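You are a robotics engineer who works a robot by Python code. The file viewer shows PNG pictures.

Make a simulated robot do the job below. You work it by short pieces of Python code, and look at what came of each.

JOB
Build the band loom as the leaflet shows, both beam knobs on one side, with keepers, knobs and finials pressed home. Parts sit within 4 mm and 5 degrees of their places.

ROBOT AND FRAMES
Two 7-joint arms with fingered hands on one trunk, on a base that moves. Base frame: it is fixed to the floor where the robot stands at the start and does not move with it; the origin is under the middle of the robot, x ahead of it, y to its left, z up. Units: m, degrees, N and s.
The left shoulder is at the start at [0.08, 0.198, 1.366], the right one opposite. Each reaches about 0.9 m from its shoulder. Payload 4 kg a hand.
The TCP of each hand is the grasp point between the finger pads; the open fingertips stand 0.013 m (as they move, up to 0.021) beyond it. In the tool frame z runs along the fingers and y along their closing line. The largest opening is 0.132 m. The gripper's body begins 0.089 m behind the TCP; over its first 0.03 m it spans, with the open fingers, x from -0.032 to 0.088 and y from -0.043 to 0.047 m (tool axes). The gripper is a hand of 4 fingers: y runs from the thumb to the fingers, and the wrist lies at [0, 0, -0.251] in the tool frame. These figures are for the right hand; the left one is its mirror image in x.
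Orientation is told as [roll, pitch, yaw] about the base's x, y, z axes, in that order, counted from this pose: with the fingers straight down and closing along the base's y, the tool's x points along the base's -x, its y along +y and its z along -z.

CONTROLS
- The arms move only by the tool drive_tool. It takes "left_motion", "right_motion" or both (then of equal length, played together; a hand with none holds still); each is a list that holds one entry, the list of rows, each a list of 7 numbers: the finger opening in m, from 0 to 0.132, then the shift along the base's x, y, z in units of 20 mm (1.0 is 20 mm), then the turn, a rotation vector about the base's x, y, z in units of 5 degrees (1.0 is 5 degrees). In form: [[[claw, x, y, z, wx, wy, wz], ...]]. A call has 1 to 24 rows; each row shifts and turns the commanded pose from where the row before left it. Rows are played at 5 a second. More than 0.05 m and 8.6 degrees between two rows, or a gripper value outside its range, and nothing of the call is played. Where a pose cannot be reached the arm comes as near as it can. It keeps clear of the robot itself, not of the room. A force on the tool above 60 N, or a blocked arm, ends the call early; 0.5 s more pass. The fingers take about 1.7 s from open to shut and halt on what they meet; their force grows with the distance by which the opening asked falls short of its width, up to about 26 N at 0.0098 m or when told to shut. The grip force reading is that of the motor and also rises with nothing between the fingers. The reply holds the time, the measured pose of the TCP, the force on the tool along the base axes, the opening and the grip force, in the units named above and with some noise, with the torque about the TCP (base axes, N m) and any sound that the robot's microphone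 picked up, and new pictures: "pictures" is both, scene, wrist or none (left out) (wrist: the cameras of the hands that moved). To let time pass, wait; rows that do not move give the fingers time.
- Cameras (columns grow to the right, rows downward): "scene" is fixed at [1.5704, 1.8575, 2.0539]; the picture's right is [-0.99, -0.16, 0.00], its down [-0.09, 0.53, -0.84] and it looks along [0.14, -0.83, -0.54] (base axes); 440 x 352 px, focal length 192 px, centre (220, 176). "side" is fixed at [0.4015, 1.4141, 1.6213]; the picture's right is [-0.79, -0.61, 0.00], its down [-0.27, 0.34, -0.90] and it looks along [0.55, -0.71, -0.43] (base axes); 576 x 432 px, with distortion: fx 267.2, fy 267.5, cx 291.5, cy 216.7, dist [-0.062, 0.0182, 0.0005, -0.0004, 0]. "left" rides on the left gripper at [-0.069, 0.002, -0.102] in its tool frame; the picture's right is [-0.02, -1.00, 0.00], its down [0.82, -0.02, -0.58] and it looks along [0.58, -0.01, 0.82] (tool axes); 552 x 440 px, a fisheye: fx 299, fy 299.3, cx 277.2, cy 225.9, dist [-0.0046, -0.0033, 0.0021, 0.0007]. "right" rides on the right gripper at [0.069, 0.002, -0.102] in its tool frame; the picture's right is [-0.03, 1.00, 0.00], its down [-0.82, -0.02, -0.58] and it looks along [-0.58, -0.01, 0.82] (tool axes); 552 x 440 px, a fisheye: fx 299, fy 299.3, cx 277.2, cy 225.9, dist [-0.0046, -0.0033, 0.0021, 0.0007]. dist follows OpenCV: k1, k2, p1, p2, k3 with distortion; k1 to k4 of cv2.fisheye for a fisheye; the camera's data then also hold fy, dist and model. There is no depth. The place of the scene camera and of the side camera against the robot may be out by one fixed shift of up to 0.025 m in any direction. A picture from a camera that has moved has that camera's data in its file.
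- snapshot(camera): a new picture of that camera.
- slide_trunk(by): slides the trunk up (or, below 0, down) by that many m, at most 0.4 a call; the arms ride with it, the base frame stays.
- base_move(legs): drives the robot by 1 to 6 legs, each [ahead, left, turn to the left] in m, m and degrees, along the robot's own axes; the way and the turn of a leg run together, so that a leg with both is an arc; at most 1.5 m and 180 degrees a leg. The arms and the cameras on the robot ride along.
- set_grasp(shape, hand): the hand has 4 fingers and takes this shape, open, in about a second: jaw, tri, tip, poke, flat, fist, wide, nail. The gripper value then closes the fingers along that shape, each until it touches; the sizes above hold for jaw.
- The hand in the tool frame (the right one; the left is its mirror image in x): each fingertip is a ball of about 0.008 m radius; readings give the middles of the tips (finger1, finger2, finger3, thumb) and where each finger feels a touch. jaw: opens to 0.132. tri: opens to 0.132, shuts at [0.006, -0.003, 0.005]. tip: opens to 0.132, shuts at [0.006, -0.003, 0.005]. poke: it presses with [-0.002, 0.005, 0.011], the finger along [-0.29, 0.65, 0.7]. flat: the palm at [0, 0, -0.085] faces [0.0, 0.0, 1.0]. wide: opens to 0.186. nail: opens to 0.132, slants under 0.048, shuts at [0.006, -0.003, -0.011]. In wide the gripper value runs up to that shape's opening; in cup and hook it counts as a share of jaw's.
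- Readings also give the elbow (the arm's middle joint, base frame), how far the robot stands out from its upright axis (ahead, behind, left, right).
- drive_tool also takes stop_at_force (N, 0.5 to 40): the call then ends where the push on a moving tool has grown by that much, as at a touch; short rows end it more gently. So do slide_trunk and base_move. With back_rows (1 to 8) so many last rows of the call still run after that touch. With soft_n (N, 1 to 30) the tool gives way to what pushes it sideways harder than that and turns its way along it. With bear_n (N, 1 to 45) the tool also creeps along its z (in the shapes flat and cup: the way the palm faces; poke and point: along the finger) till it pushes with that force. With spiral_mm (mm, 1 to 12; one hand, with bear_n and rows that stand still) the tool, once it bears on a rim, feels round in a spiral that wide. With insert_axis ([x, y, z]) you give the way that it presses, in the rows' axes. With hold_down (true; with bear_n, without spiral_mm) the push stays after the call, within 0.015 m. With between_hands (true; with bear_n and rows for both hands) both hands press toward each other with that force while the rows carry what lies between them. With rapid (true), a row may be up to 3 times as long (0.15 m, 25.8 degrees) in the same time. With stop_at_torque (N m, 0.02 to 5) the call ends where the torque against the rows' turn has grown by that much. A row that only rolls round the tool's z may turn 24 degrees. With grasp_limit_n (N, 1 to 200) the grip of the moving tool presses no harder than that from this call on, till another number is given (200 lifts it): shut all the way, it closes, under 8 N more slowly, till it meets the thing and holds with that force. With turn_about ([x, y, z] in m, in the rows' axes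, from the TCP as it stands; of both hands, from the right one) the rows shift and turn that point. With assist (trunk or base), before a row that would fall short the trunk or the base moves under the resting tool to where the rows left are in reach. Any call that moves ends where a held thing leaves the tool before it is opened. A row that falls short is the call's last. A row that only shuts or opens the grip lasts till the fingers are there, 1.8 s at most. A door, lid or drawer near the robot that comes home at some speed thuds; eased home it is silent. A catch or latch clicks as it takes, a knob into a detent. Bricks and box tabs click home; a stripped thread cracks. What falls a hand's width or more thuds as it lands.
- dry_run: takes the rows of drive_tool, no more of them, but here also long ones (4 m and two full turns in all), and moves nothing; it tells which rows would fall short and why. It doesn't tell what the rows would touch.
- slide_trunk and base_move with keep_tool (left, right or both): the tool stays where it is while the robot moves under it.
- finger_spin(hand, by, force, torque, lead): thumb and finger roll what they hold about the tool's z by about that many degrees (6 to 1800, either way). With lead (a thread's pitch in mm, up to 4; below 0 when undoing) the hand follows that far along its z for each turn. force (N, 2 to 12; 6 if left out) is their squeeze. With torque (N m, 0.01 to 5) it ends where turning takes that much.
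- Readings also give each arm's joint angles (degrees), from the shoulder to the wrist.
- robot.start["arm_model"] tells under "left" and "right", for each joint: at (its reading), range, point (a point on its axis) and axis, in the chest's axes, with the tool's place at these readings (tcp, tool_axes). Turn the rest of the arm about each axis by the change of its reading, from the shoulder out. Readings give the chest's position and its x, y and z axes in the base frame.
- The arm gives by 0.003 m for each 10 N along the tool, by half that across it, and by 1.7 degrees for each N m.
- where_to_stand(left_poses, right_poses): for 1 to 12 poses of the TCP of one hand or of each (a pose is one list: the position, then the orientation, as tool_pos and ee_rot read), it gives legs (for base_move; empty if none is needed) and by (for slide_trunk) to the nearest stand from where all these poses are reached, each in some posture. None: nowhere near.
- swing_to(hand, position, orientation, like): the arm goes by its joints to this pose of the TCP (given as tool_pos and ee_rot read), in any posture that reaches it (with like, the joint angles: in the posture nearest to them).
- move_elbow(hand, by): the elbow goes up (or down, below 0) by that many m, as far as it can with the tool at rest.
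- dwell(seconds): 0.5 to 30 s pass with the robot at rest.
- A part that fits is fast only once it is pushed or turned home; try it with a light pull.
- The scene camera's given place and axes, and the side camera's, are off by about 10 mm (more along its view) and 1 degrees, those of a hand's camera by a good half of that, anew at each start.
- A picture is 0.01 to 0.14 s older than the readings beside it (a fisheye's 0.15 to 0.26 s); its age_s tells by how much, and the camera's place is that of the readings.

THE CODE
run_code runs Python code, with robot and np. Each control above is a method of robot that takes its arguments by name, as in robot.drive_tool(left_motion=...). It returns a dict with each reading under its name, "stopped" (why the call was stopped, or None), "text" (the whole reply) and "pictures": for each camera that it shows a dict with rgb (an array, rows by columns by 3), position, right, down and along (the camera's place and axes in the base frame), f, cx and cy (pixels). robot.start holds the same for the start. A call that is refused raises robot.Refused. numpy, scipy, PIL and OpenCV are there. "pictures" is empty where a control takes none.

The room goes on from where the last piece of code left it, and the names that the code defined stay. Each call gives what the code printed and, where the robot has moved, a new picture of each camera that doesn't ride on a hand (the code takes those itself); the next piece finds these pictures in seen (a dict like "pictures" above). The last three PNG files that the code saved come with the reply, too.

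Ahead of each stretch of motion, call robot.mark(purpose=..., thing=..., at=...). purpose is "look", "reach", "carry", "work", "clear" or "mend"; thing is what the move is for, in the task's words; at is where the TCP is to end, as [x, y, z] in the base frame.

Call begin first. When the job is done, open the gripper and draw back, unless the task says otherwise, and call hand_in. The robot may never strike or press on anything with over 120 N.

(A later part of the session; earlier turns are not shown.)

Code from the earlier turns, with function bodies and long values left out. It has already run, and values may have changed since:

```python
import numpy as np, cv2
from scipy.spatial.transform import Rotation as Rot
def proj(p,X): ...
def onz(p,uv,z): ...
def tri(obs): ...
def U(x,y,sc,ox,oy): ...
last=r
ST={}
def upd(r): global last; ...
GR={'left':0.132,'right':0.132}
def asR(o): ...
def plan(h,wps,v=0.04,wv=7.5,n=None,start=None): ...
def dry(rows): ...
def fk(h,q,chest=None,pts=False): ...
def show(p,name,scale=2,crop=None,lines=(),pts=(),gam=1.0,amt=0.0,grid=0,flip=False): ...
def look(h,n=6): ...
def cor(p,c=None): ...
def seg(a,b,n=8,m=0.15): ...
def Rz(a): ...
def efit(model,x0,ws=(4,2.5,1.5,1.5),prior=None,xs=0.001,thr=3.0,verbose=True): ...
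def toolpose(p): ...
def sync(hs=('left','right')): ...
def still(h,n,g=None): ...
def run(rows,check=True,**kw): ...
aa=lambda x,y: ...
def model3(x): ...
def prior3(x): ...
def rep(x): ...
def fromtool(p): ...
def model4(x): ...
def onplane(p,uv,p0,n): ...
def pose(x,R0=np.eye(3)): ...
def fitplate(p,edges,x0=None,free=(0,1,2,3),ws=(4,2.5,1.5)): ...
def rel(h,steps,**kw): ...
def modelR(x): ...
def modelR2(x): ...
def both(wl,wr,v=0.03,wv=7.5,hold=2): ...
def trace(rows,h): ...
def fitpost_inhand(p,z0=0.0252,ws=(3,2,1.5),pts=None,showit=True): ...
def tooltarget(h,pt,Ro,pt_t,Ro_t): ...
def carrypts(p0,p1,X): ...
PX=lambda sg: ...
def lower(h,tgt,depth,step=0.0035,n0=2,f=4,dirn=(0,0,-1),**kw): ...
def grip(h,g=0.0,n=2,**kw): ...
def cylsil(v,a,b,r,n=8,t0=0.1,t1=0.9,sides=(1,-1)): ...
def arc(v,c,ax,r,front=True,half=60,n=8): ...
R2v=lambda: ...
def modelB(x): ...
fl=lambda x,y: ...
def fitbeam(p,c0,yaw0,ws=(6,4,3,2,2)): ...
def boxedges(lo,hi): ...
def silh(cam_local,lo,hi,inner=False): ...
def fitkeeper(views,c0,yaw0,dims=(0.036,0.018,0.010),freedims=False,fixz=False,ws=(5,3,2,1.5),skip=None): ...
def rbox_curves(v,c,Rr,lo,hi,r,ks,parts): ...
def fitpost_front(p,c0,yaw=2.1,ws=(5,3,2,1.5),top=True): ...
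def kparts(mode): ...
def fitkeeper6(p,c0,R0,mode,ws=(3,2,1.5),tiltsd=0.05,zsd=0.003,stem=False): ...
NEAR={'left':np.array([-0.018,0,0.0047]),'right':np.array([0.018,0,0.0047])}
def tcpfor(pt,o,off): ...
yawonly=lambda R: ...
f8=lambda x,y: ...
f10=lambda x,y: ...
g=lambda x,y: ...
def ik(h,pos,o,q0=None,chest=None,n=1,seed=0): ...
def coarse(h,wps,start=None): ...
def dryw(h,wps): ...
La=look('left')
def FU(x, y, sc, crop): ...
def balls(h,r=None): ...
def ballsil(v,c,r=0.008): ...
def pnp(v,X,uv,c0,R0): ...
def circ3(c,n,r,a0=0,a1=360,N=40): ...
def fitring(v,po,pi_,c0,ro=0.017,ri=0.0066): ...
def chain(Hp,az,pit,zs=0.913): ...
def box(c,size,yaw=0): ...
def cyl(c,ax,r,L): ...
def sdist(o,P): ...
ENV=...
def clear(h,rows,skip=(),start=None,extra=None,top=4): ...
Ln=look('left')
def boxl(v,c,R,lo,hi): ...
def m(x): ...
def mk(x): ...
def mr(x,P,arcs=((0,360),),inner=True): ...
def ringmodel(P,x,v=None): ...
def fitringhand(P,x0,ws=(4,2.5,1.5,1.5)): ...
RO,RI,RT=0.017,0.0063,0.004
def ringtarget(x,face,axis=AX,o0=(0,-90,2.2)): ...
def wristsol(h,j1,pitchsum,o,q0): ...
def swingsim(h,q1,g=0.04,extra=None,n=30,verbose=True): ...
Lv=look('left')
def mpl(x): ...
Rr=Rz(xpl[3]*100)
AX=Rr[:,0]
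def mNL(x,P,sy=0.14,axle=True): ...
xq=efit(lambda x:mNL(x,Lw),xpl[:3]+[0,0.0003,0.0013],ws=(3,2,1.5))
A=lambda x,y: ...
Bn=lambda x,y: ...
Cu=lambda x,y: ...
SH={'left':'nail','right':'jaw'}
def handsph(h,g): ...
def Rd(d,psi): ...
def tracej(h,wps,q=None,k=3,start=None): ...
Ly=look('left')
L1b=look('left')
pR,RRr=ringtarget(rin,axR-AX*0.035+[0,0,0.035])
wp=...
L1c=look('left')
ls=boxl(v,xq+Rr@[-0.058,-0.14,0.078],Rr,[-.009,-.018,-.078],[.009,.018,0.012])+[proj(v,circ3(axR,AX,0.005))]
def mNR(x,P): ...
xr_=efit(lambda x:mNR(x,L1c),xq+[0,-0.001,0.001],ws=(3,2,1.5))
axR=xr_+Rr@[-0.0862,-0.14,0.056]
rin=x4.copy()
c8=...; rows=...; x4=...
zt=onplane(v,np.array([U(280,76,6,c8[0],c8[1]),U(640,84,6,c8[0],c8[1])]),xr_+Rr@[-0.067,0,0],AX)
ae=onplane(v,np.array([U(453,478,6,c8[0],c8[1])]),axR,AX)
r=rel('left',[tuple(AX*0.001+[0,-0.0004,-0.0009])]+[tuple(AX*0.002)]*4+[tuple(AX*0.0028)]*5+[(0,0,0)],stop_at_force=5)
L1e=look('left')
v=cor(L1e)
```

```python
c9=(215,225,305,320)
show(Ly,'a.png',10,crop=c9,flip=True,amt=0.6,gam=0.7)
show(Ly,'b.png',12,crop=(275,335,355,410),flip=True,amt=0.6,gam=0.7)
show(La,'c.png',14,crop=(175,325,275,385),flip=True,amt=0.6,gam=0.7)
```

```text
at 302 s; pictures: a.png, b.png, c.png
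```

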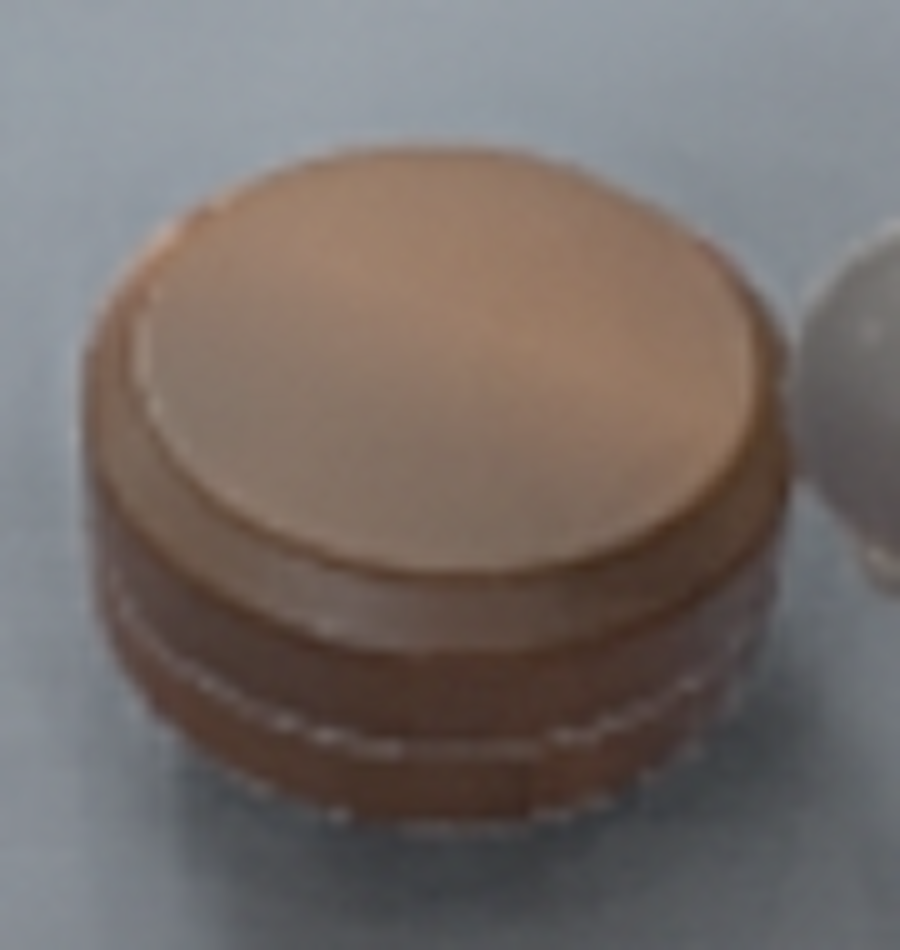

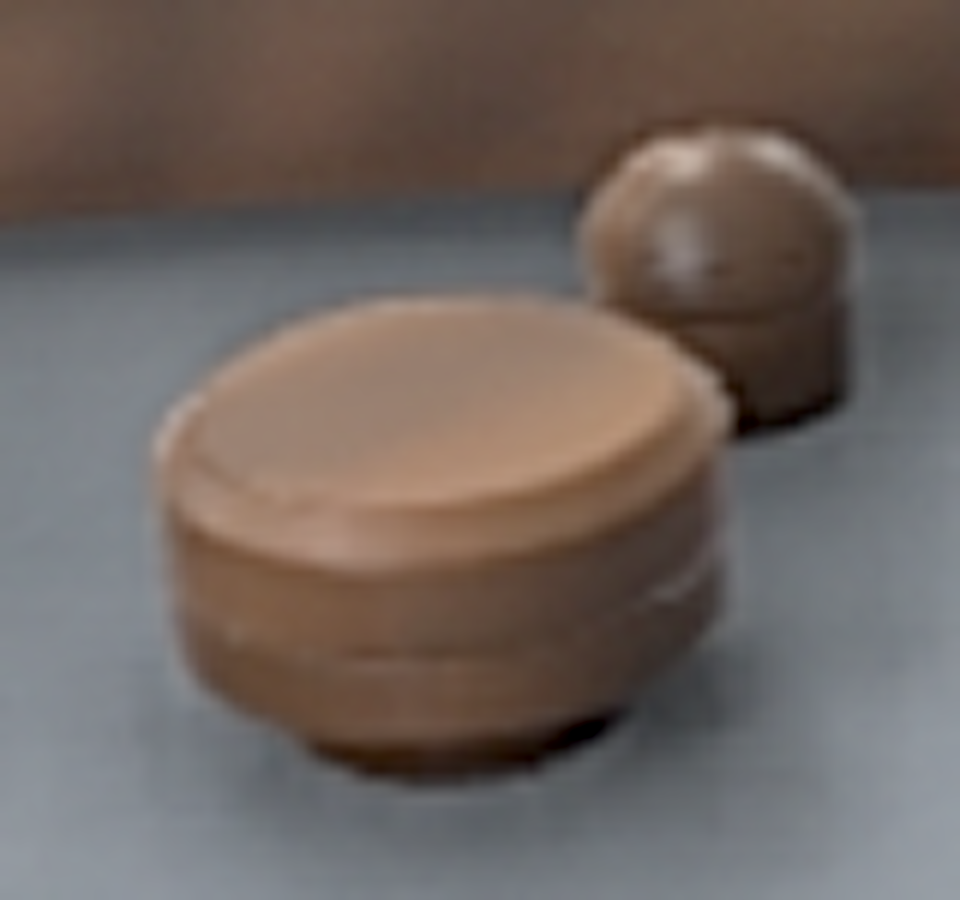

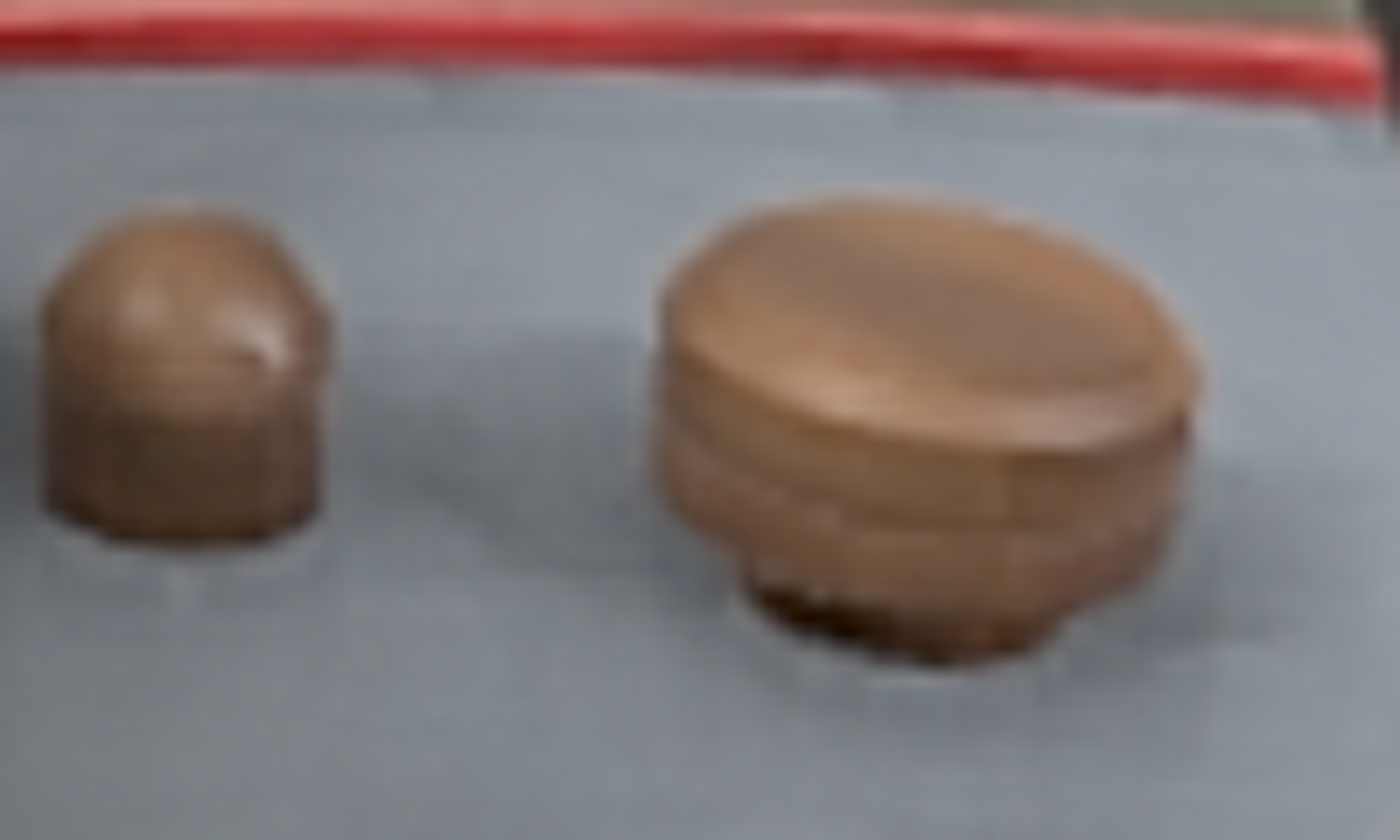

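```python
def arcto(v,c,n,r,a0,a1,N=12):
    """arc measured from the side that faces the camera"""
    n=np.array(n,float);a=v['position']-c;a=a-n*(a@n);a/=np.linalg.norm(a);b=np.cross(n,a);t=np.radians(np.linspace(a0,a1,N))
    return proj(v,c+r*(np.cos(t)[:,None]*a+np.sin(t)[:,None]*b))
def knobcurves(P,c,n,s,hub=False,v=None):
    v=v or cor(P);n=np.array(n,float);r0,R,h1,h2=s[:4]
    L=[arcto(v,c,n,r0,-70,70),arcto(v,c,n,r0,140,220),arcto(v,c-n*h1,n,R,-70,70),arcto(v,c-n*h2,n,R,35,75,6),arcto(v,c-n*h2,n,R,-75,-35,6),arcto(v,c-n*h1,n,R,85,110,4),arcto(v,c-n*h1,n,R,-110,-85,4)]
    if hub: L.append(arcto(v,c-n*s[5],n,s[4],-40,40,8))
    return [(P,l) for l in L]
Z=[0,0,1]
def mkn(x):
    c2_=np.r_[x[0:2],x[4]];c1_=np.r_[x[2:4],x[4]];s=x[5:]
    return knobcurves(Ly,c2_,Z,s)+knobcurves(Ln,c2_,Z,s,True)+knobcurves(Lv,c2_,Z,s)+knobcurves(Ly,c1_,Z,s,True)+knobcurves(La,c1_,Z,s,True)+knobcurves(Ln,c1_,Z,s)
print(onz(cor(Ly),np.array([FU(447,360,10,c9),FU(440,403,12,(275,335,355,410))]),0.913))
xk=efit(mkn,[0.5508,0.480,0.600,0.371,0.913,0.0175,0.0205,0.003,0.017,0.013,0.025],ws=(4,3,2,1.5));print(xk,efit.sd*1000)
ls=[l for p,l in mkn(xk) if p is Ly]
show(Ly,'a.png',7,crop=(215,225,355,410),flip=True,amt=0.6,gam=0.7,lines=ls)
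```

```text
[[0.5509 0.4837 0.913 ]
 [0.5991 0.3747 0.913 ]]
n 346 of 360 med res 0.23 rms 0.46
[0.5511 0.4816 0.6    0.3719 0.9123 0.0167 0.0194 0.003  0.0172 0.0127 0.025 ] [0.0821 0.0788 0.1157 0.1009 0.0704 0.0704 0.0843 0.1251 0.1958 2.1433 1.3908]
at 302 s; pictures: a.png
```

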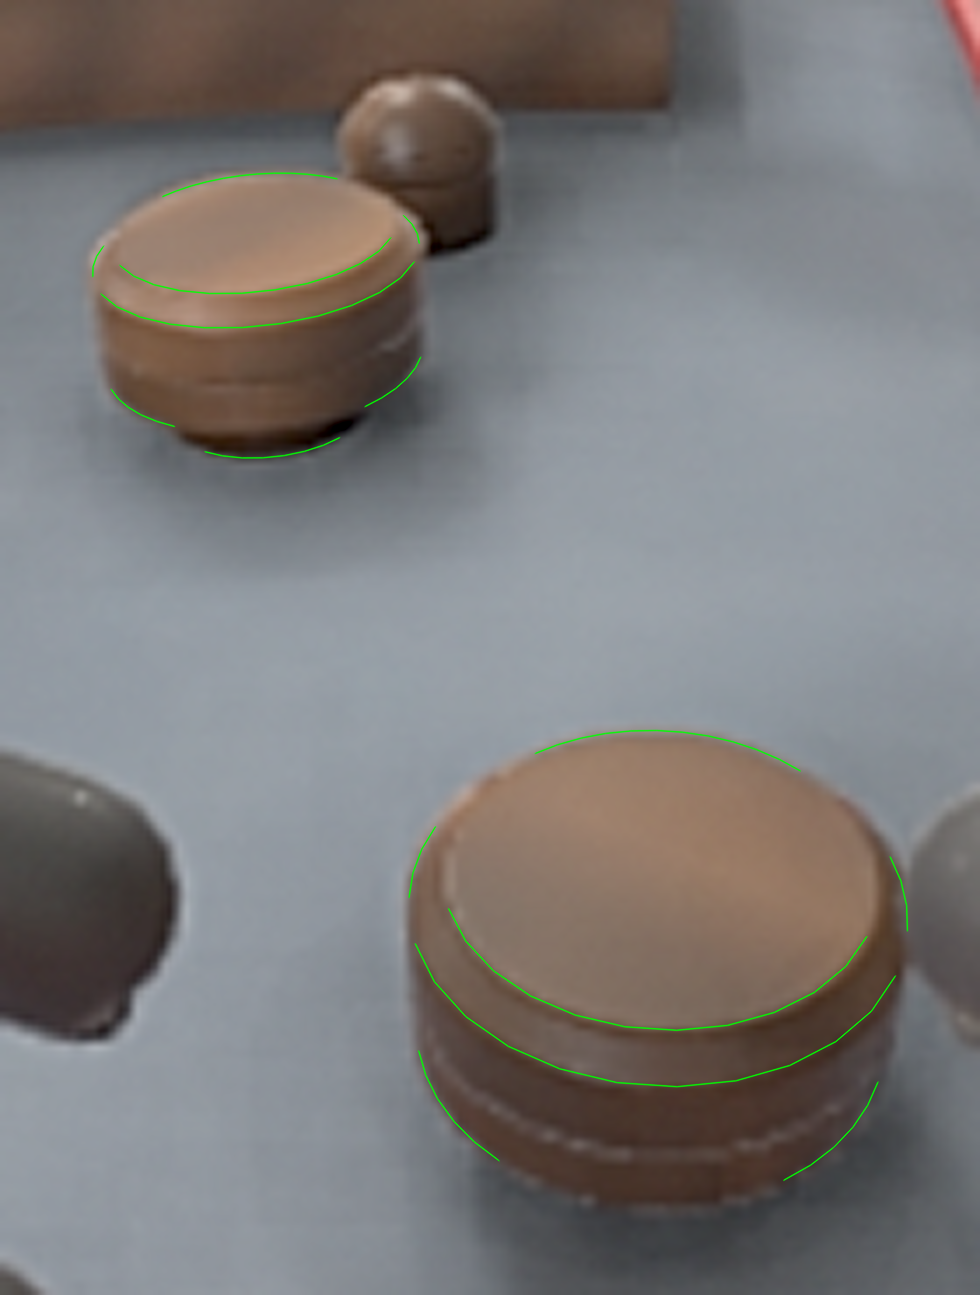

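```python
KS=xk[5:].copy();KS[4]=0.0125;KS[5]=0.024
k1=np.array([0.600,0.3719,0.9123]);k2=np.array([0.5545,0.478,0.9123])
ENV['knob1']=cyl(k1-[0,0,0.012],Z,0.0195,0.024);ENV['knob2']=cyl(k2-[0,0,0.012],Z,0.0195,0.024)
for n_ in('plate','NL','FL','NR','FR','beamL','beamR','axL','axR'):
    o=list(ENV[n_]);o[1]=o[1]+[0.001,0.001,0.0015];ENV[n_]=tuple(o)
oKn=[0,0,50];pk=tcpfor(k1-[0,0,0.010],oKn,NEAR['left']);print(pk)
p0=ST['left']['p'];R0_=ST['left']['R'];GR['left']=0.044
wl=[(p0-AX*0.032+[0,0,0.002],R0_,0.044),([0.515,0.05,0.985],Rd([1,.06,-.12],3),0.044),([0.508,0.19,0.995],Rd([.96,.22,-.2],8),0.044),([0.525,0.30,1.005],Rd([.8,.33,-.5],20),0.044),([0.572,0.355,0.99],Rd([.25,.15,-.95],42),0.044),(pk+[0,0,0.05],oKn,0.044)]
oH=Rd([0.26,0.05,-0.96],100);pH=np.array([0.648,0.108,0.945])
wr=[([0.66,-0.12,1.085],Rd([0.1,0,-1],45),0.03),([0.655,0.04,1.065],Rd([0.22,0.04,-.97],85),0.012),(pH+[0,-0.005,0.04],oH,0.012),(pH,oH,0.012)]
rows=both(wl,wr,v=0.035,wv=8,hold=0);print(len(rows['left']))
clear('left',rows['left']);clear('right',rows['right']);print(dry(rows)[:600])
def armcaps(h,q):
    P=fk(h,q,pts=True);p,R=fk(h,q);S=handsph(h,0.04);o=[np.c_[S[:,:3]@R.T+p,S[:,3]]]
    for a,b,r_ in((2,3,0.06),(3,5,0.055),(5,6,0.055)): o.append(np.c_[np.linspace(P[a],P[b],8),np.full(8,r_)])
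    return np.concatenate(o)
def armarm(rows):
    q={h:np.array(last[h+'_joint angles']) for h in ST};T={h:[ST[h]['p'].copy(),ST[h]['R'].copy()] for h in ST};out=[]
    n=len(next(iter(rows.values())))
    for i in range(n):
        for h in rows:
            w=rows[h][i];T[h][0]=T[h][0]+np.array(w[1:4])*0.02;T[h][1]=Rot.from_rotvec(np.radians(np.array(w[4:7])*5)).as_matrix()@T[h][1]
            if i%2==1 or i==n-1: q[h]=ik(h,*T[h],q0=q[h])[0][1]
        if i%2==1 or i==n-1:
            a,b=armcaps('left',q['left']),armcaps('right',q['right']);out.append(int(1000*(np.linalg.norm(a[:,None,:3]-b[None,:,:3],axis=2)-a[:,3,None]-b[None,:,3]).min()))
    print('arm-arm mm',out)
armarm(rows)
```

```text
[0.5884 0.3581 0.907 ]
23
   clear floor 3.6 mm row 0 [0.0, 0.0, -0.15]
   clear NL 5.3 mm row 16 [0.018, -0.06, -0.027]
   clear plate 13.3 mm row 0 [0.018, 0.03, -0.011]
   clear axR 15.4 mm row 0 [-0.018, 0.03, -0.011]
   clear plate 13.7 mm row 22 [0.018, 0.014, 0.005]
   clear NR 34.7 mm row 22 [0.076, 0.035, -0.101]
   clear floor 40.2 mm row 22 [0.018, 0.014, 0.005]
   clear beamR 54.0 mm row 22 [0.076, 0.035, -0.101]
every row is in reach
arm-arm mm [143, 151, 170, 174, 185, 172, 173, 156, 136, 136, 139, 139]
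at 302 s; pictures: scene, side
```

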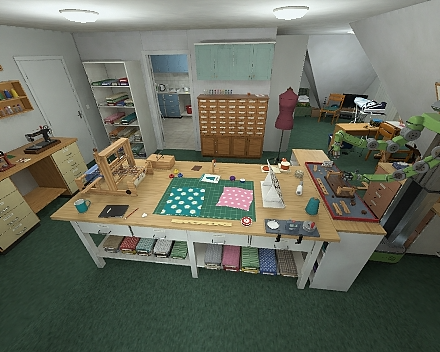

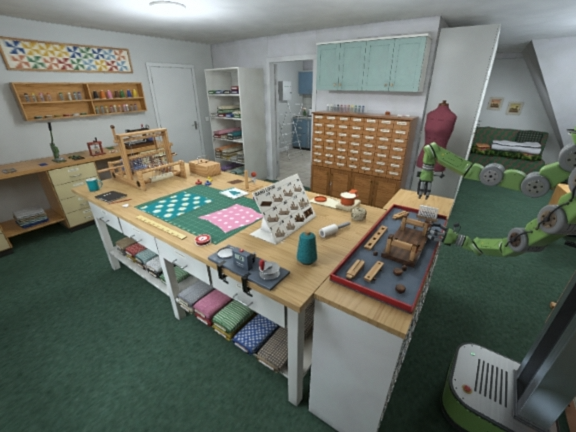

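```python
ENV['floor']=box([0.72,0.11,0.838],[0.5,1.2,0.1])
wl=[(p0-AX*0.032+[0,0,0.002],R0_,0.044),([0.515,0.05,0.985],Rd([1,.06,-.12],3),0.044),([0.508,0.19,0.995],Rd([.96,.22,-.2],8),0.044),([0.52,0.31,1.012],Rd([.8,.33,-.5],20),0.044),([0.565,0.372,1.005],Rd([.25,.15,-.95],42),0.044),(pk+[0,0.003,0.058],oKn,0.044)]
rows=both(wl,wr,v=0.035,wv=8,hold=0);print(len(rows['left']))
clear('left',rows['left']);print(dry(rows)[:600])
Rh=asR([0,-90,2.1]);pKR=np.array([0.505,-0.035,0.975])
wb=[(pk,oKn,0.04),(pk+[-0.002,0.006,0.05],oKn,0.04),([0.56,0.375,1.005],Rd([.25,.15,-.95],42),0.04),([0.505,0.31,1.012],Rd([.8,.33,-.5],20),0.04),([0.495,0.19,0.995],Rd([.96,.22,-.2],8),0.04),([0.50,0.05,0.985],Rd([1,.06,-.1],3),0.04),(pKR,Rh,0.04),([0.555,-0.034,0.953],Rh,0.04)]
rb=plan('left',wb,v=0.04,wv=8,start=(wl[-1][0],asR(oKn),0.044))
allr={'left':rows['left']+rb,'right':rows['right']+still('right',len(rb),0.012)}
armarm(allr)
print(dry({'left':coarse('left',[(w[0],asR(w[1])) for w in wl+wb]),'right':coarse('right',[(w[0],asR(w[1])) for w in wr]+[(pH-[0,0,0.015],oH)]*10)})[:600])
```

```text
23
   clear plate 13.4 mm row 0 [0.018, 0.03, -0.011]
   clear axR 15.4 mm row 0 [-0.018, 0.03, -0.011]
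   clear NR 15.5 mm row 0 [0.018, 0.03, -0.011]
   clear rimnear 22.3 mm row 0 [0.018, -0.063, -0.063]
every row is in reach
arm-arm mm [145, 164, 165, 177, 190, 179, 187, 170, 155, 151, 147, 145, 143, 144, 143, 130, 123, 106, 78, 57, 51, 62, 78, 53]
every row is in reach
at 302 s; pictures: scene, side
```

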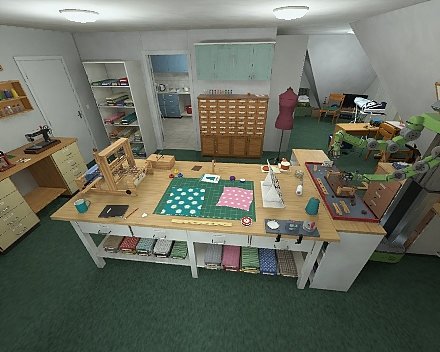

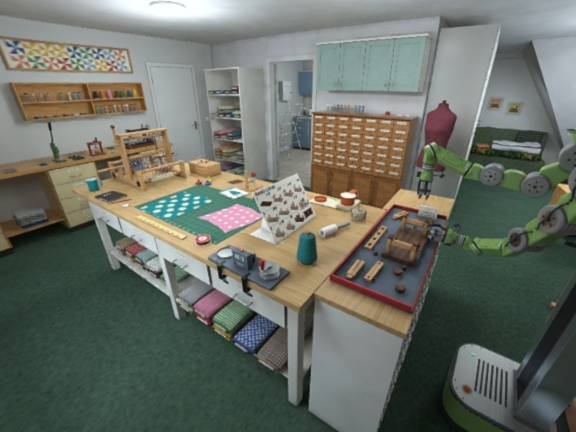

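```python
robot.mark(purpose="clear",thing="second red ring",at=wl[0][0].tolist())
r=run({'left':still('left',1,0.044)},check=False)
robot.mark(purpose="reach",thing="knob",at=pk.tolist())
rows=both(wl,wr,v=0.035,wv=8,hold=0)
r=run(rows)
r=robot.set_grasp(shape='jaw',hand='left');upd(r);GR['left']=0.132;SH['left']='jaw';sync()
L2a=look('left');v=cor(L2a)
def fitknob_table(P,c0,ws=(5,3,2,1.5)):
    x=efit(lambda x:knobcurves(P,np.array(x),Z,KS),c0,ws=ws,prior=lambda x:[(x[2]-c0[2])/0.001*0.5]);print('knob',x,efit.sd*1000);return x
k1=fitknob_table(L2a,k1)
show(L2a,'a.png',2,flip=True,amt=0.6,lines=[l for p,l in knobcurves(L2a,k1,Z,KS)])
R2a=look('right');show(R2a,'b.png',2,amt=0.6)
```

```text
t 304.0 stopped: None
  left p [0.5751, -0.0325, 0.9504] rot [177.7, -85.3, -176.0] F [0.0, 0.8, -0.3] T [-0.01, 0.04, -0.01] w 0.0433 gf 0.0 j [-56.4, 20.6, 2.9, 36.1, 46.2, 77.4, 14.6]
  > left_mean force: [-0.2, -0.17, 0.16]
  > right_mean force: [-0.16, 0.04, -0.01]
  > left joints allow a turn about the tool's z of: [190.0, -150.0]
  > stops so far: 1
  cam-tool left [ 0.5749 -0.0333  0.9529] [ 178.24  -85.22 -176.56]
t 309.8 stopped: None
  left p [0.5889, 0.3604, 0.9624] rot [0.0, -0.3, 49.9] F [-0.5, 0.3, -0.4] T [0.0, -0.03, -0.02] w 0.0433 gf 0.1 j [7.2, 7.0, 53.8, 40.0, 136.0, 124.8, -91.1]
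  right p [0.6484, 0.1099, 0.9445] rot [-15.4, -0.4, 100.3] F [-1.0, -0.4, 0.6] T [0.01, 0.01, 0.0] w 0.0117 gf 0.1 j [-21.9, 18.2, 38.0, 40.7, 147.3, 97.9, -18.1]
  > left joints allow a turn about the tool's z of: [90.0, -270.0]
  > right joints allow a turn about the tool's z of: [190.0, -160.0]
  > stops so far: 1
  cam-tool left [0.5892 0.3618 0.9636] [-0.   -0.41 49.96]
  cam-tool right [0.6471 0.109  0.945 ] [-15.41  -0.36 100.24]
n 55 of 56 med res 0.45 rms 0.68
knob [0.6001 0.3729 0.9161] [0.1581 0.1898 0.6317]
at 311 s; pictures: scene, side, a.png, b.png
```

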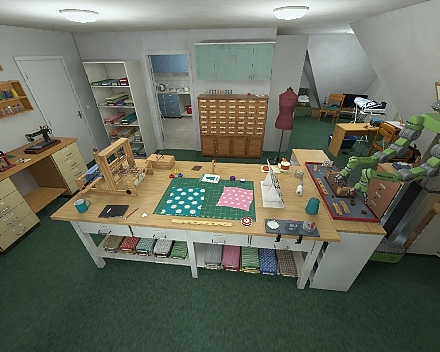

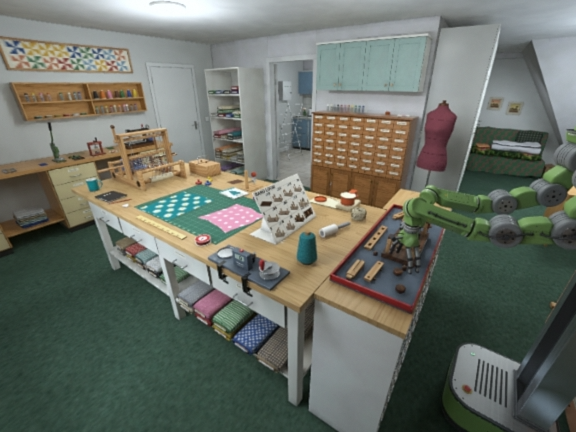

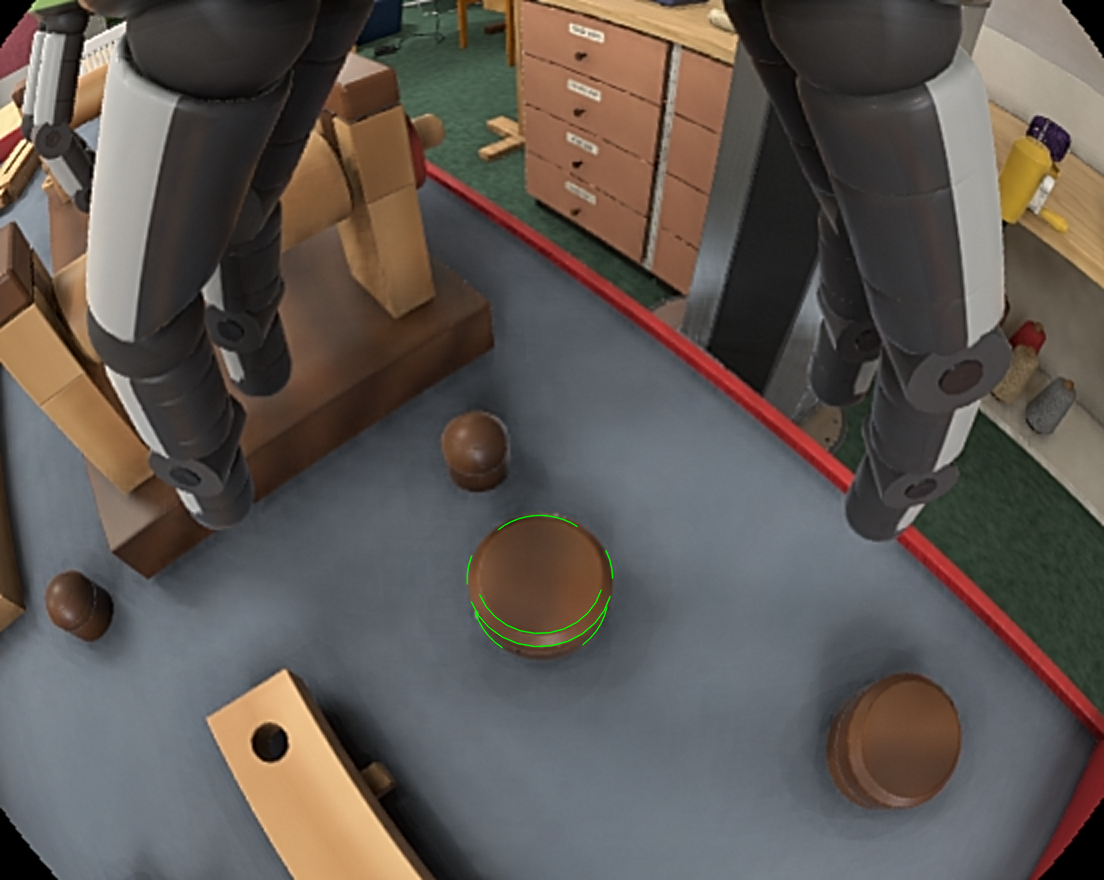

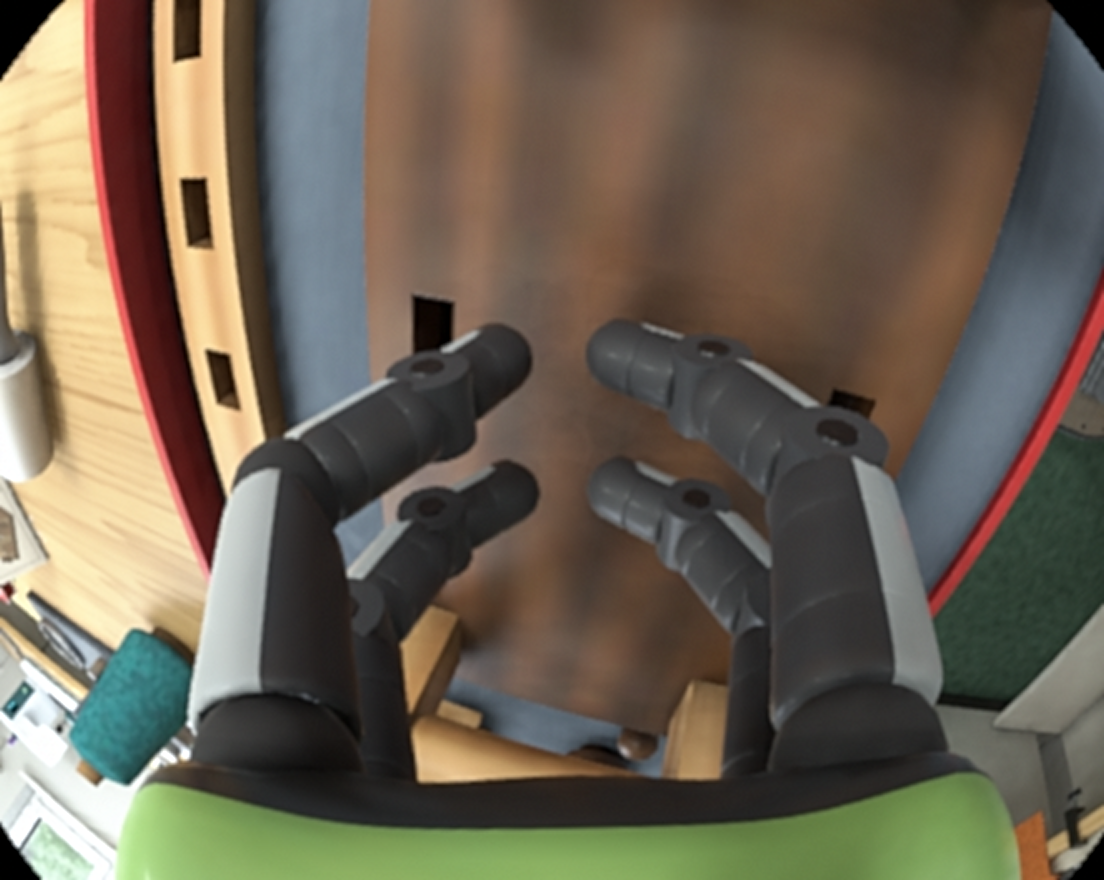

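```python
x=efit(lambda x:knobcurves(L2a,np.r_[x,0.913],Z,KS),k1[:2],ws=(3,2,1.5));k1=np.r_[x,0.913];print(k1)
x=efit(lambda x:knobcurves(L2a,np.r_[x,0.913],Z,KS),onz(v,np.array([fl(906,738)]),0.913)[0,:2],ws=(4,3,2,1.5));k2=np.r_[x,0.913];print(k2)
print('fin1',onz(v,np.array([fl(475,445)]),0.903))
pk=tcpfor(k1-[0,0,0.010],oKn,NEAR['left']);print(pk)
rows=plan('left',[(pk+[0,0,0.028],oKn,0.056),(pk,oKn,0.054)],v=0.014);clear('left',rows,skip=('knob1',))
r=run({'left':rows+still('left',2,0.054)})
B=balls('left');L2b=look('left');v=cor(L2b)
x=efit(lambda x:knobcurves(L2b,np.r_[x,0.913],Z,KS),k1[:2],ws=(4,3,2,1.5));print('knob in tool',(np.r_[x,0.913]-ST['left']['p'])@ST['left']['R'])
kk=fitknob_table(L2b,np.r_[x,0.913]);print('knob in tool',(kk-ST['left']['p'])@ST['left']['R'])
show(L2b,'a.png',5,crop=(170,110,380,320),flip=True,amt=0.6,gam=0.7,lines=[l for p,l in knobcurves(L2b,kk,Z,KS)])
```

```text
n 51 of 56 med res 0.44 rms 0.68
[0.5997 0.3725 0.913 ]
n 55 of 56 med res 0.37 rms 0.59
[0.5553 0.4784 0.913 ]
fin1 [[0.5865 0.3221 0.903 ]]
[0.5881 0.3587 0.9077]
   clear floor 6.5 mm row 7 [-0.018, -0.035, 0.005]
   clear fin1 11.5 mm row 7 [0.018, -0.035, 0.005]
   clear beamL 17.7 mm row 0 [0.018, -0.084, -0.01]
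   clear plate 17.8 mm row 7 [0.018, -0.056, -0.02]
t 313.3 stopped: None
  left p [0.5871, 0.3569, 0.9064] rot [0.1, 0.4, 50.1] F [0.0, -0.4, -0.7] T [0.0, -0.01, 0.03] w 0.0553 gf 0.1 j [7.0, 9.9, 44.1, 39.5, 142.3, 114.7, -85.1]
  > left_mean force: [-0.14, -0.08, -0.03]
  > right_mean force: [-0.09, 0.09, -0.33]
  > left joints allow a turn about the tool's z of: [90.0, -260.0]
  > stops so far: 1
  cam-tool left [0.5879 0.358  0.9094] [ 0.13  0.43 50.03]
n 46 of 56 med res 0.66 rms 1.0
knob in tool [-0.0174  0.0005 -0.0037]
n 55 of 56 med res 0.37 rms 0.63
knob [0.5998 0.3723 0.916 ] [0.08   0.1049 0.2753]
knob in tool [-0.0186  0.0001 -0.0067]
at 313 s; pictures: scene, side, a.png
```

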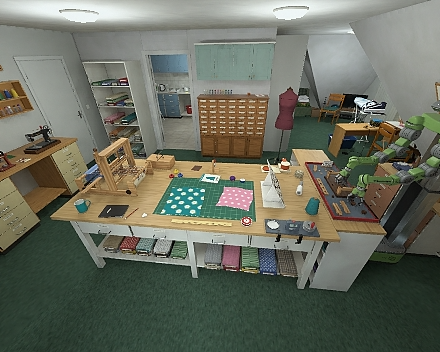

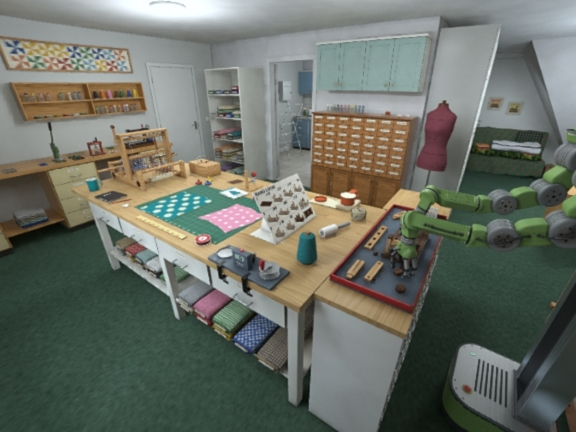

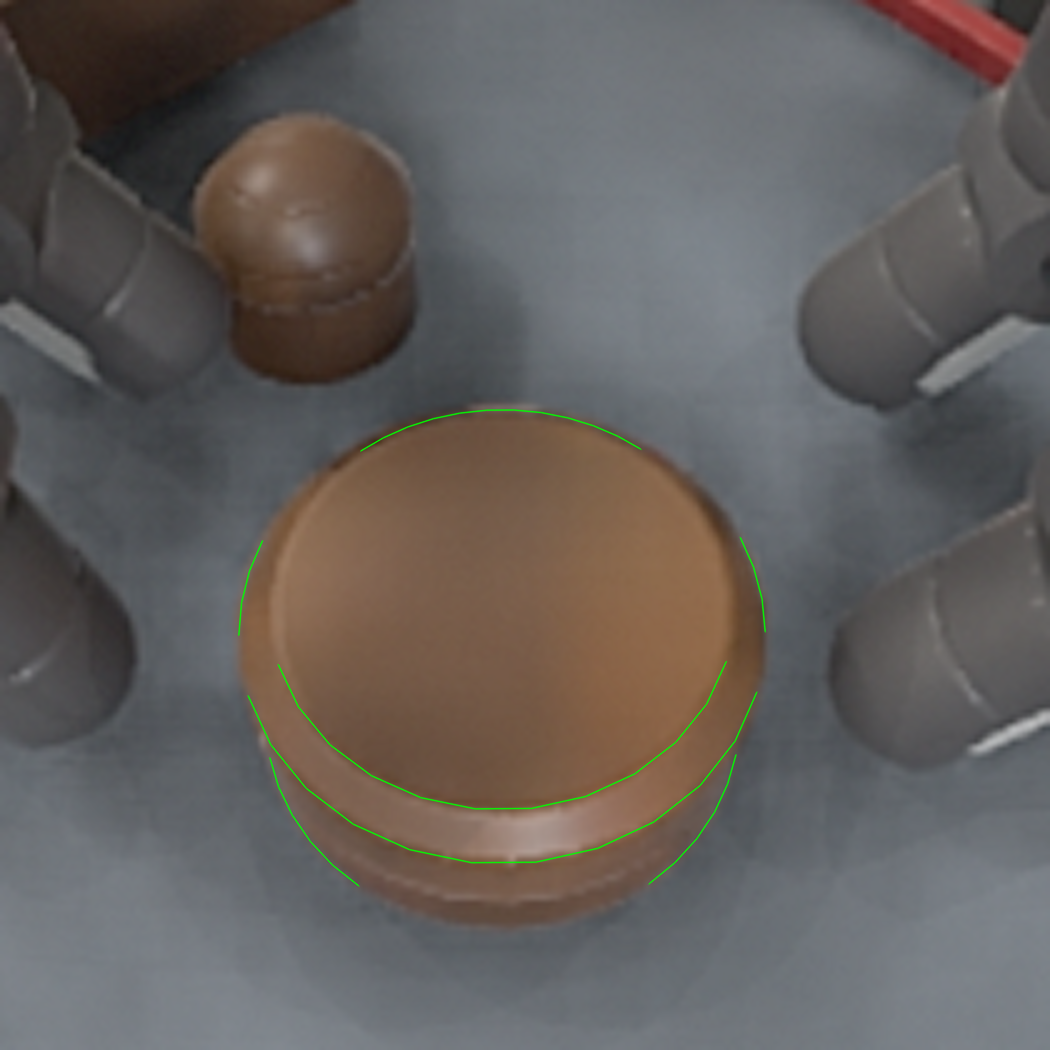

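```python
cc=(170,110,380,320)
for z in(0.889,0.892):
    Q=onz(v,np.array([FU(315,383,5,cc),FU(233,325,5,cc),FU(416,305,5,cc)]),z);print(z,Q,(Q-ST['left']['p'])@ST['left']['R'])
t=tri([(v,FU(305,213,5,cc)),(cor(L2a),fl(475.5,443)),(cor(Ly),FU(720,250,12,(275,335,355,410))),(cor(La),FU(187,325,14,(175,325,275,385)))]);print(t,(t[0]-ST['left']['p'])@ST['left']['R'])
print(last['left_fingertips'])
```

```text
0.889 [[0.5891 0.3279 0.889 ]
 [0.5915 0.3157 0.889 ]
 [0.5746 0.3258 0.889 ]] [[ 0.0221 -0.0203  0.0205]
 [ 0.0299 -0.03    0.0206]
 [ 0.033  -0.0105  0.0206]]
0.892 [[0.5902 0.3302 0.892 ]
 [0.5926 0.3182 0.892 ]
 [0.5761 0.3281 0.892 ]] [[ 0.0197 -0.0197  0.0175]
 [ 0.0273 -0.0292  0.0176]
 [ 0.0303 -0.0102  0.0176]]
(array([0.5847, 0.32  , 0.9015]), [array([ 2. , -4.6]), array([-0.4,  1.2]), array([-1.1,  0.8]), array([-0.1,  0.5])]) [ 0.031  -0.022   0.0081]
[[-0.0182, 0.0354, 0.0047], [0.0174, 0.0348, 0.0049], [0.018, -0.0347, 0.0055], [-0.0179, -0.0375, 0.005]]
at 313 s; pictures: none, as the robot has not moved
```

```python
ENV['fin1']=cyl([0.5847,0.320,0.901],Z,0.0105,0.025)
oKn=[0,0,72];kc=np.array([0.5998,0.3723,0.9038]);pk=tcpfor(kc,oKn,NEAR['left'])
rows=plan('left',[(tcpfor(kc,[0,0,61],NEAR['left']),[0,0,61],0.054),(pk,oKn,0.052)],wv=6);clear('left',rows+still('left',1,0.024),skip=('knob1',))
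r=run({'left':rows})
r=grip('left',0.024,3,grasp_limit_n=26);print(r.get('left_touch'))
L2c=look('left');v=cor(L2c)
kk=fitknob_table(L2c,kk);print('knob in tool',(kk-ST['left']['p'])@ST['left']['R'])
show(L2c,'a.png',5,crop=(170,110,380,320),flip=True,amt=0.6,gam=0.7,lines=[l for p,l in knobcurves(L2c,kk,Z,KS)])
```

```text
clear fin1 0.8 mm row 0 [0.018, -0.035, 0.005]
   clear floor 7.3 mm row 2 [-0.018, 0.035, 0.005]
   clear plate 18.5 mm row 0 [0.018, -0.056, -0.02]
   clear beamL 28.5 mm row 0 [0.018, -0.067, -0.04]
t 315.6 stopped: None
  left p [0.5942, 0.3555, 0.9048] rot [-0.1, 0.0, 71.9] F [-0.2, 0.0, -0.9] T [0.01, -0.01, 0.01] w 0.0529 gf 0.0 j [6.6, 11.8, 40.6, 41.5, 142.0, 114.8, -62.8]
  > left joints allow a turn about the tool's z of: [110.0, -240.0]
  > stops so far: 1
  cam-tool left [0.5941 0.3559 0.9046] [ 0.02 -0.04 71.91]
t 317.5 stopped: None
  left p [0.5942, 0.3555, 0.9049] rot [0.0, 0.0, 71.9] F [0.6, 0.4, 0.3] T [0.03, -0.02, -0.01] w 0.0284 gf 5.9 j [6.6, 11.9, 40.5, 41.5, 142.0, 114.8, -62.8]
  > left_mean force: [0.15, -0.04, -0.1]
  > left_touch: [[-0.0171, 0.0195, 0.0052], -, -, [-0.0176, -0.0192, 0.005]]
  > right_mean force: [-0.02, -0.06, 0.07]
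  > left joints allow a turn about the tool's z of: [110.0, -240.0]
  > stops so far: 1
  cam-tool left [0.5941 0.3559 0.9047] [ 0.03 -0.03 71.93]
[[-0.0177, 0.0244, 0.0046], [0.0177, 0.0114, 0.0012], [0.0179, -0.0109, 0.0022], [-0.0171, -0.0253, 0.0067]]
[[-0.0171, 0.0195, 0.0052], None, None, [-0.0176, -0.0192, 0.005]]
n 54 of 56 med res 0.43 rms 0.63
knob [0.5989 0.372  0.9134] [0.0908 0.1291 0.2648]
knob in tool [-0.0167  0.0004 -0.0088]
at 318 s; pictures: scene, side, a.png
```

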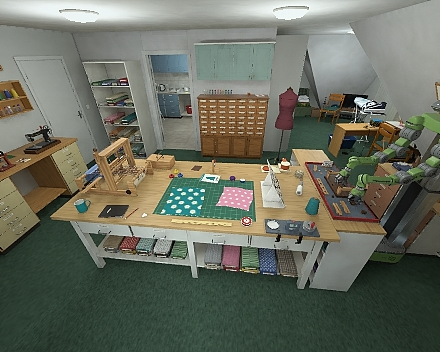

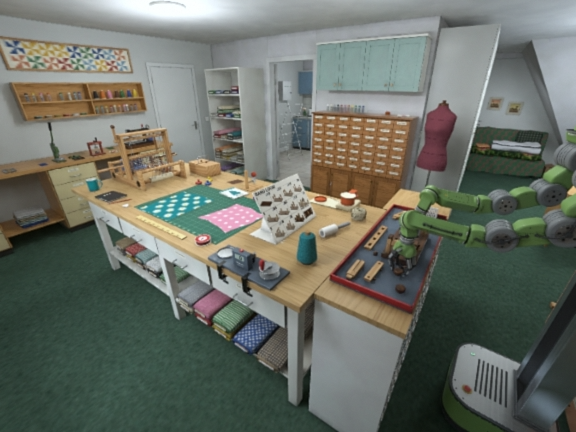

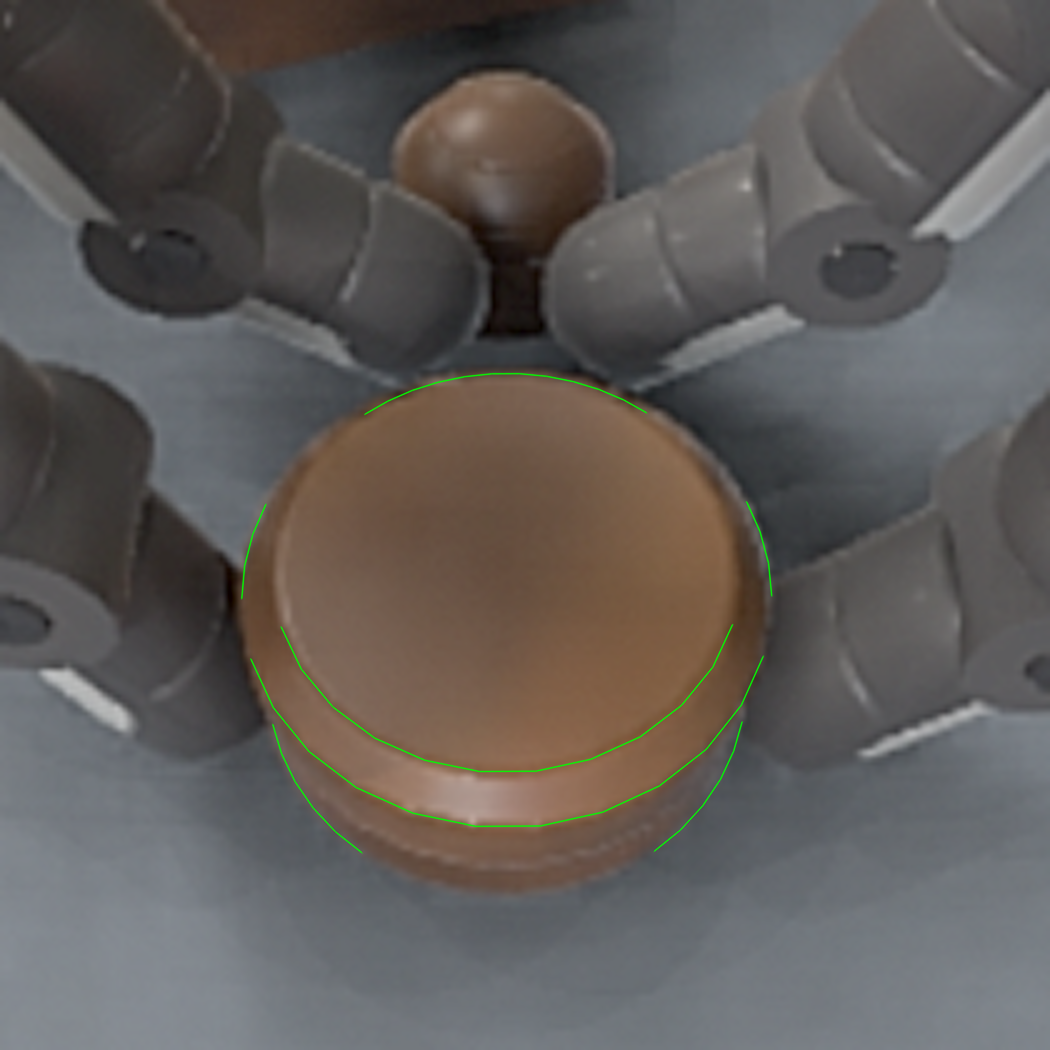

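```python
robot.mark(purpose="carry",thing="knob",at=[0.553,-0.034,0.953])
r=rel('left',[(0,0.001,0.006),(0,0.002,0.012),(0,0.002,0.014),(-0.002,0.003,0.014,None,0.0),(-0.003,0.003,0.01),(0,0,0),(0,0,0),(0,0,0)],grasp_limit_n=20)
print(r['left_fingertips'],r.get('left_touch'))
def knobhand(P,x,v=None):
    tp_,Rt=toolpose(P);n=-Rt@Rot.from_rotvec([x[3],x[4],0]).as_matrix()[:,2];return knobcurves(P,tp_+Rt@x[:3],n,KS,v=v)
def fitknobhand(P,x0,ws=(4,2.5,1.5,1.5)):
    vv=cor(P);x=efit(lambda x:knobhand(P,np.array(x),vv),x0,ws=ws,prior=lambda x:[(x[2]-x0[2])/0.002*0.5]);print('knob in tool',x[:3],np.degrees(x[3:]).round(1),'sd',(efit.sd[:3]*1000).round(2),np.degrees(efit.sd[3:]).round(1));return x
kn0=fitknobhand(L2c,[-0.0167,0.0004,-0.0088,0,0])
L2d=look('left');kn=fitknobhand(L2d,kn0)
show(L2d,'a.png',5,crop=(170,110,380,320),flip=True,amt=0.6,gam=0.7,lines=[l for p,l in knobhand(L2d,kn)])
```

```text
t 319.3 stopped: None
  left p [0.5896, 0.3656, 0.9617] rot [0.0, 0.0, 71.9] F [-0.3, 0.4, 0.2] T [0.01, 0.01, -0.02] w 0.0284 gf 9.1 j [7.8, 8.2, 50.6, 42.7, 135.3, 126.4, -70.7]
  > left_mean force: [-0.7, 0.04, -0.11]
  > left_touch: [[-0.0172, 0.0202, 0.0049], -, -, [-0.0167, -0.0191, 0.0042]]
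  > right_mean force: [0.25, -0.08, -0.08]
  > left joints allow a turn about the tool's z of: [110.0, -250.0]
  > stops so far: 1
  cam-tool left [0.5897 0.366  0.9625] [ 0.08  0.08 71.98]
[[-0.0177, 0.0244, 0.0046], [0.0172, 0.0088, 0.0], [0.0181, -0.0093, 0.001], [-0.0186, -0.0237, 0.0044]] [[-0.0172, 0.0202, 0.0049], None, None, [-0.0167, -0.0191, 0.0042]]
n 54 of 56 med res 0.34 rms 0.58
knob in tool [-0.0166  0.0005 -0.0085] [0.3 0.5] sd [0.14 0.09 0.28] [0.5 0.5]
n 52 of 56 med res 0.47 rms 0.68
knob in tool [-0.0166  0.0005 -0.0089] [-0.   1.5] sd [0.15 0.08 0.33] [0.4 0.4]
at 319 s; pictures: scene, side, a.png
```

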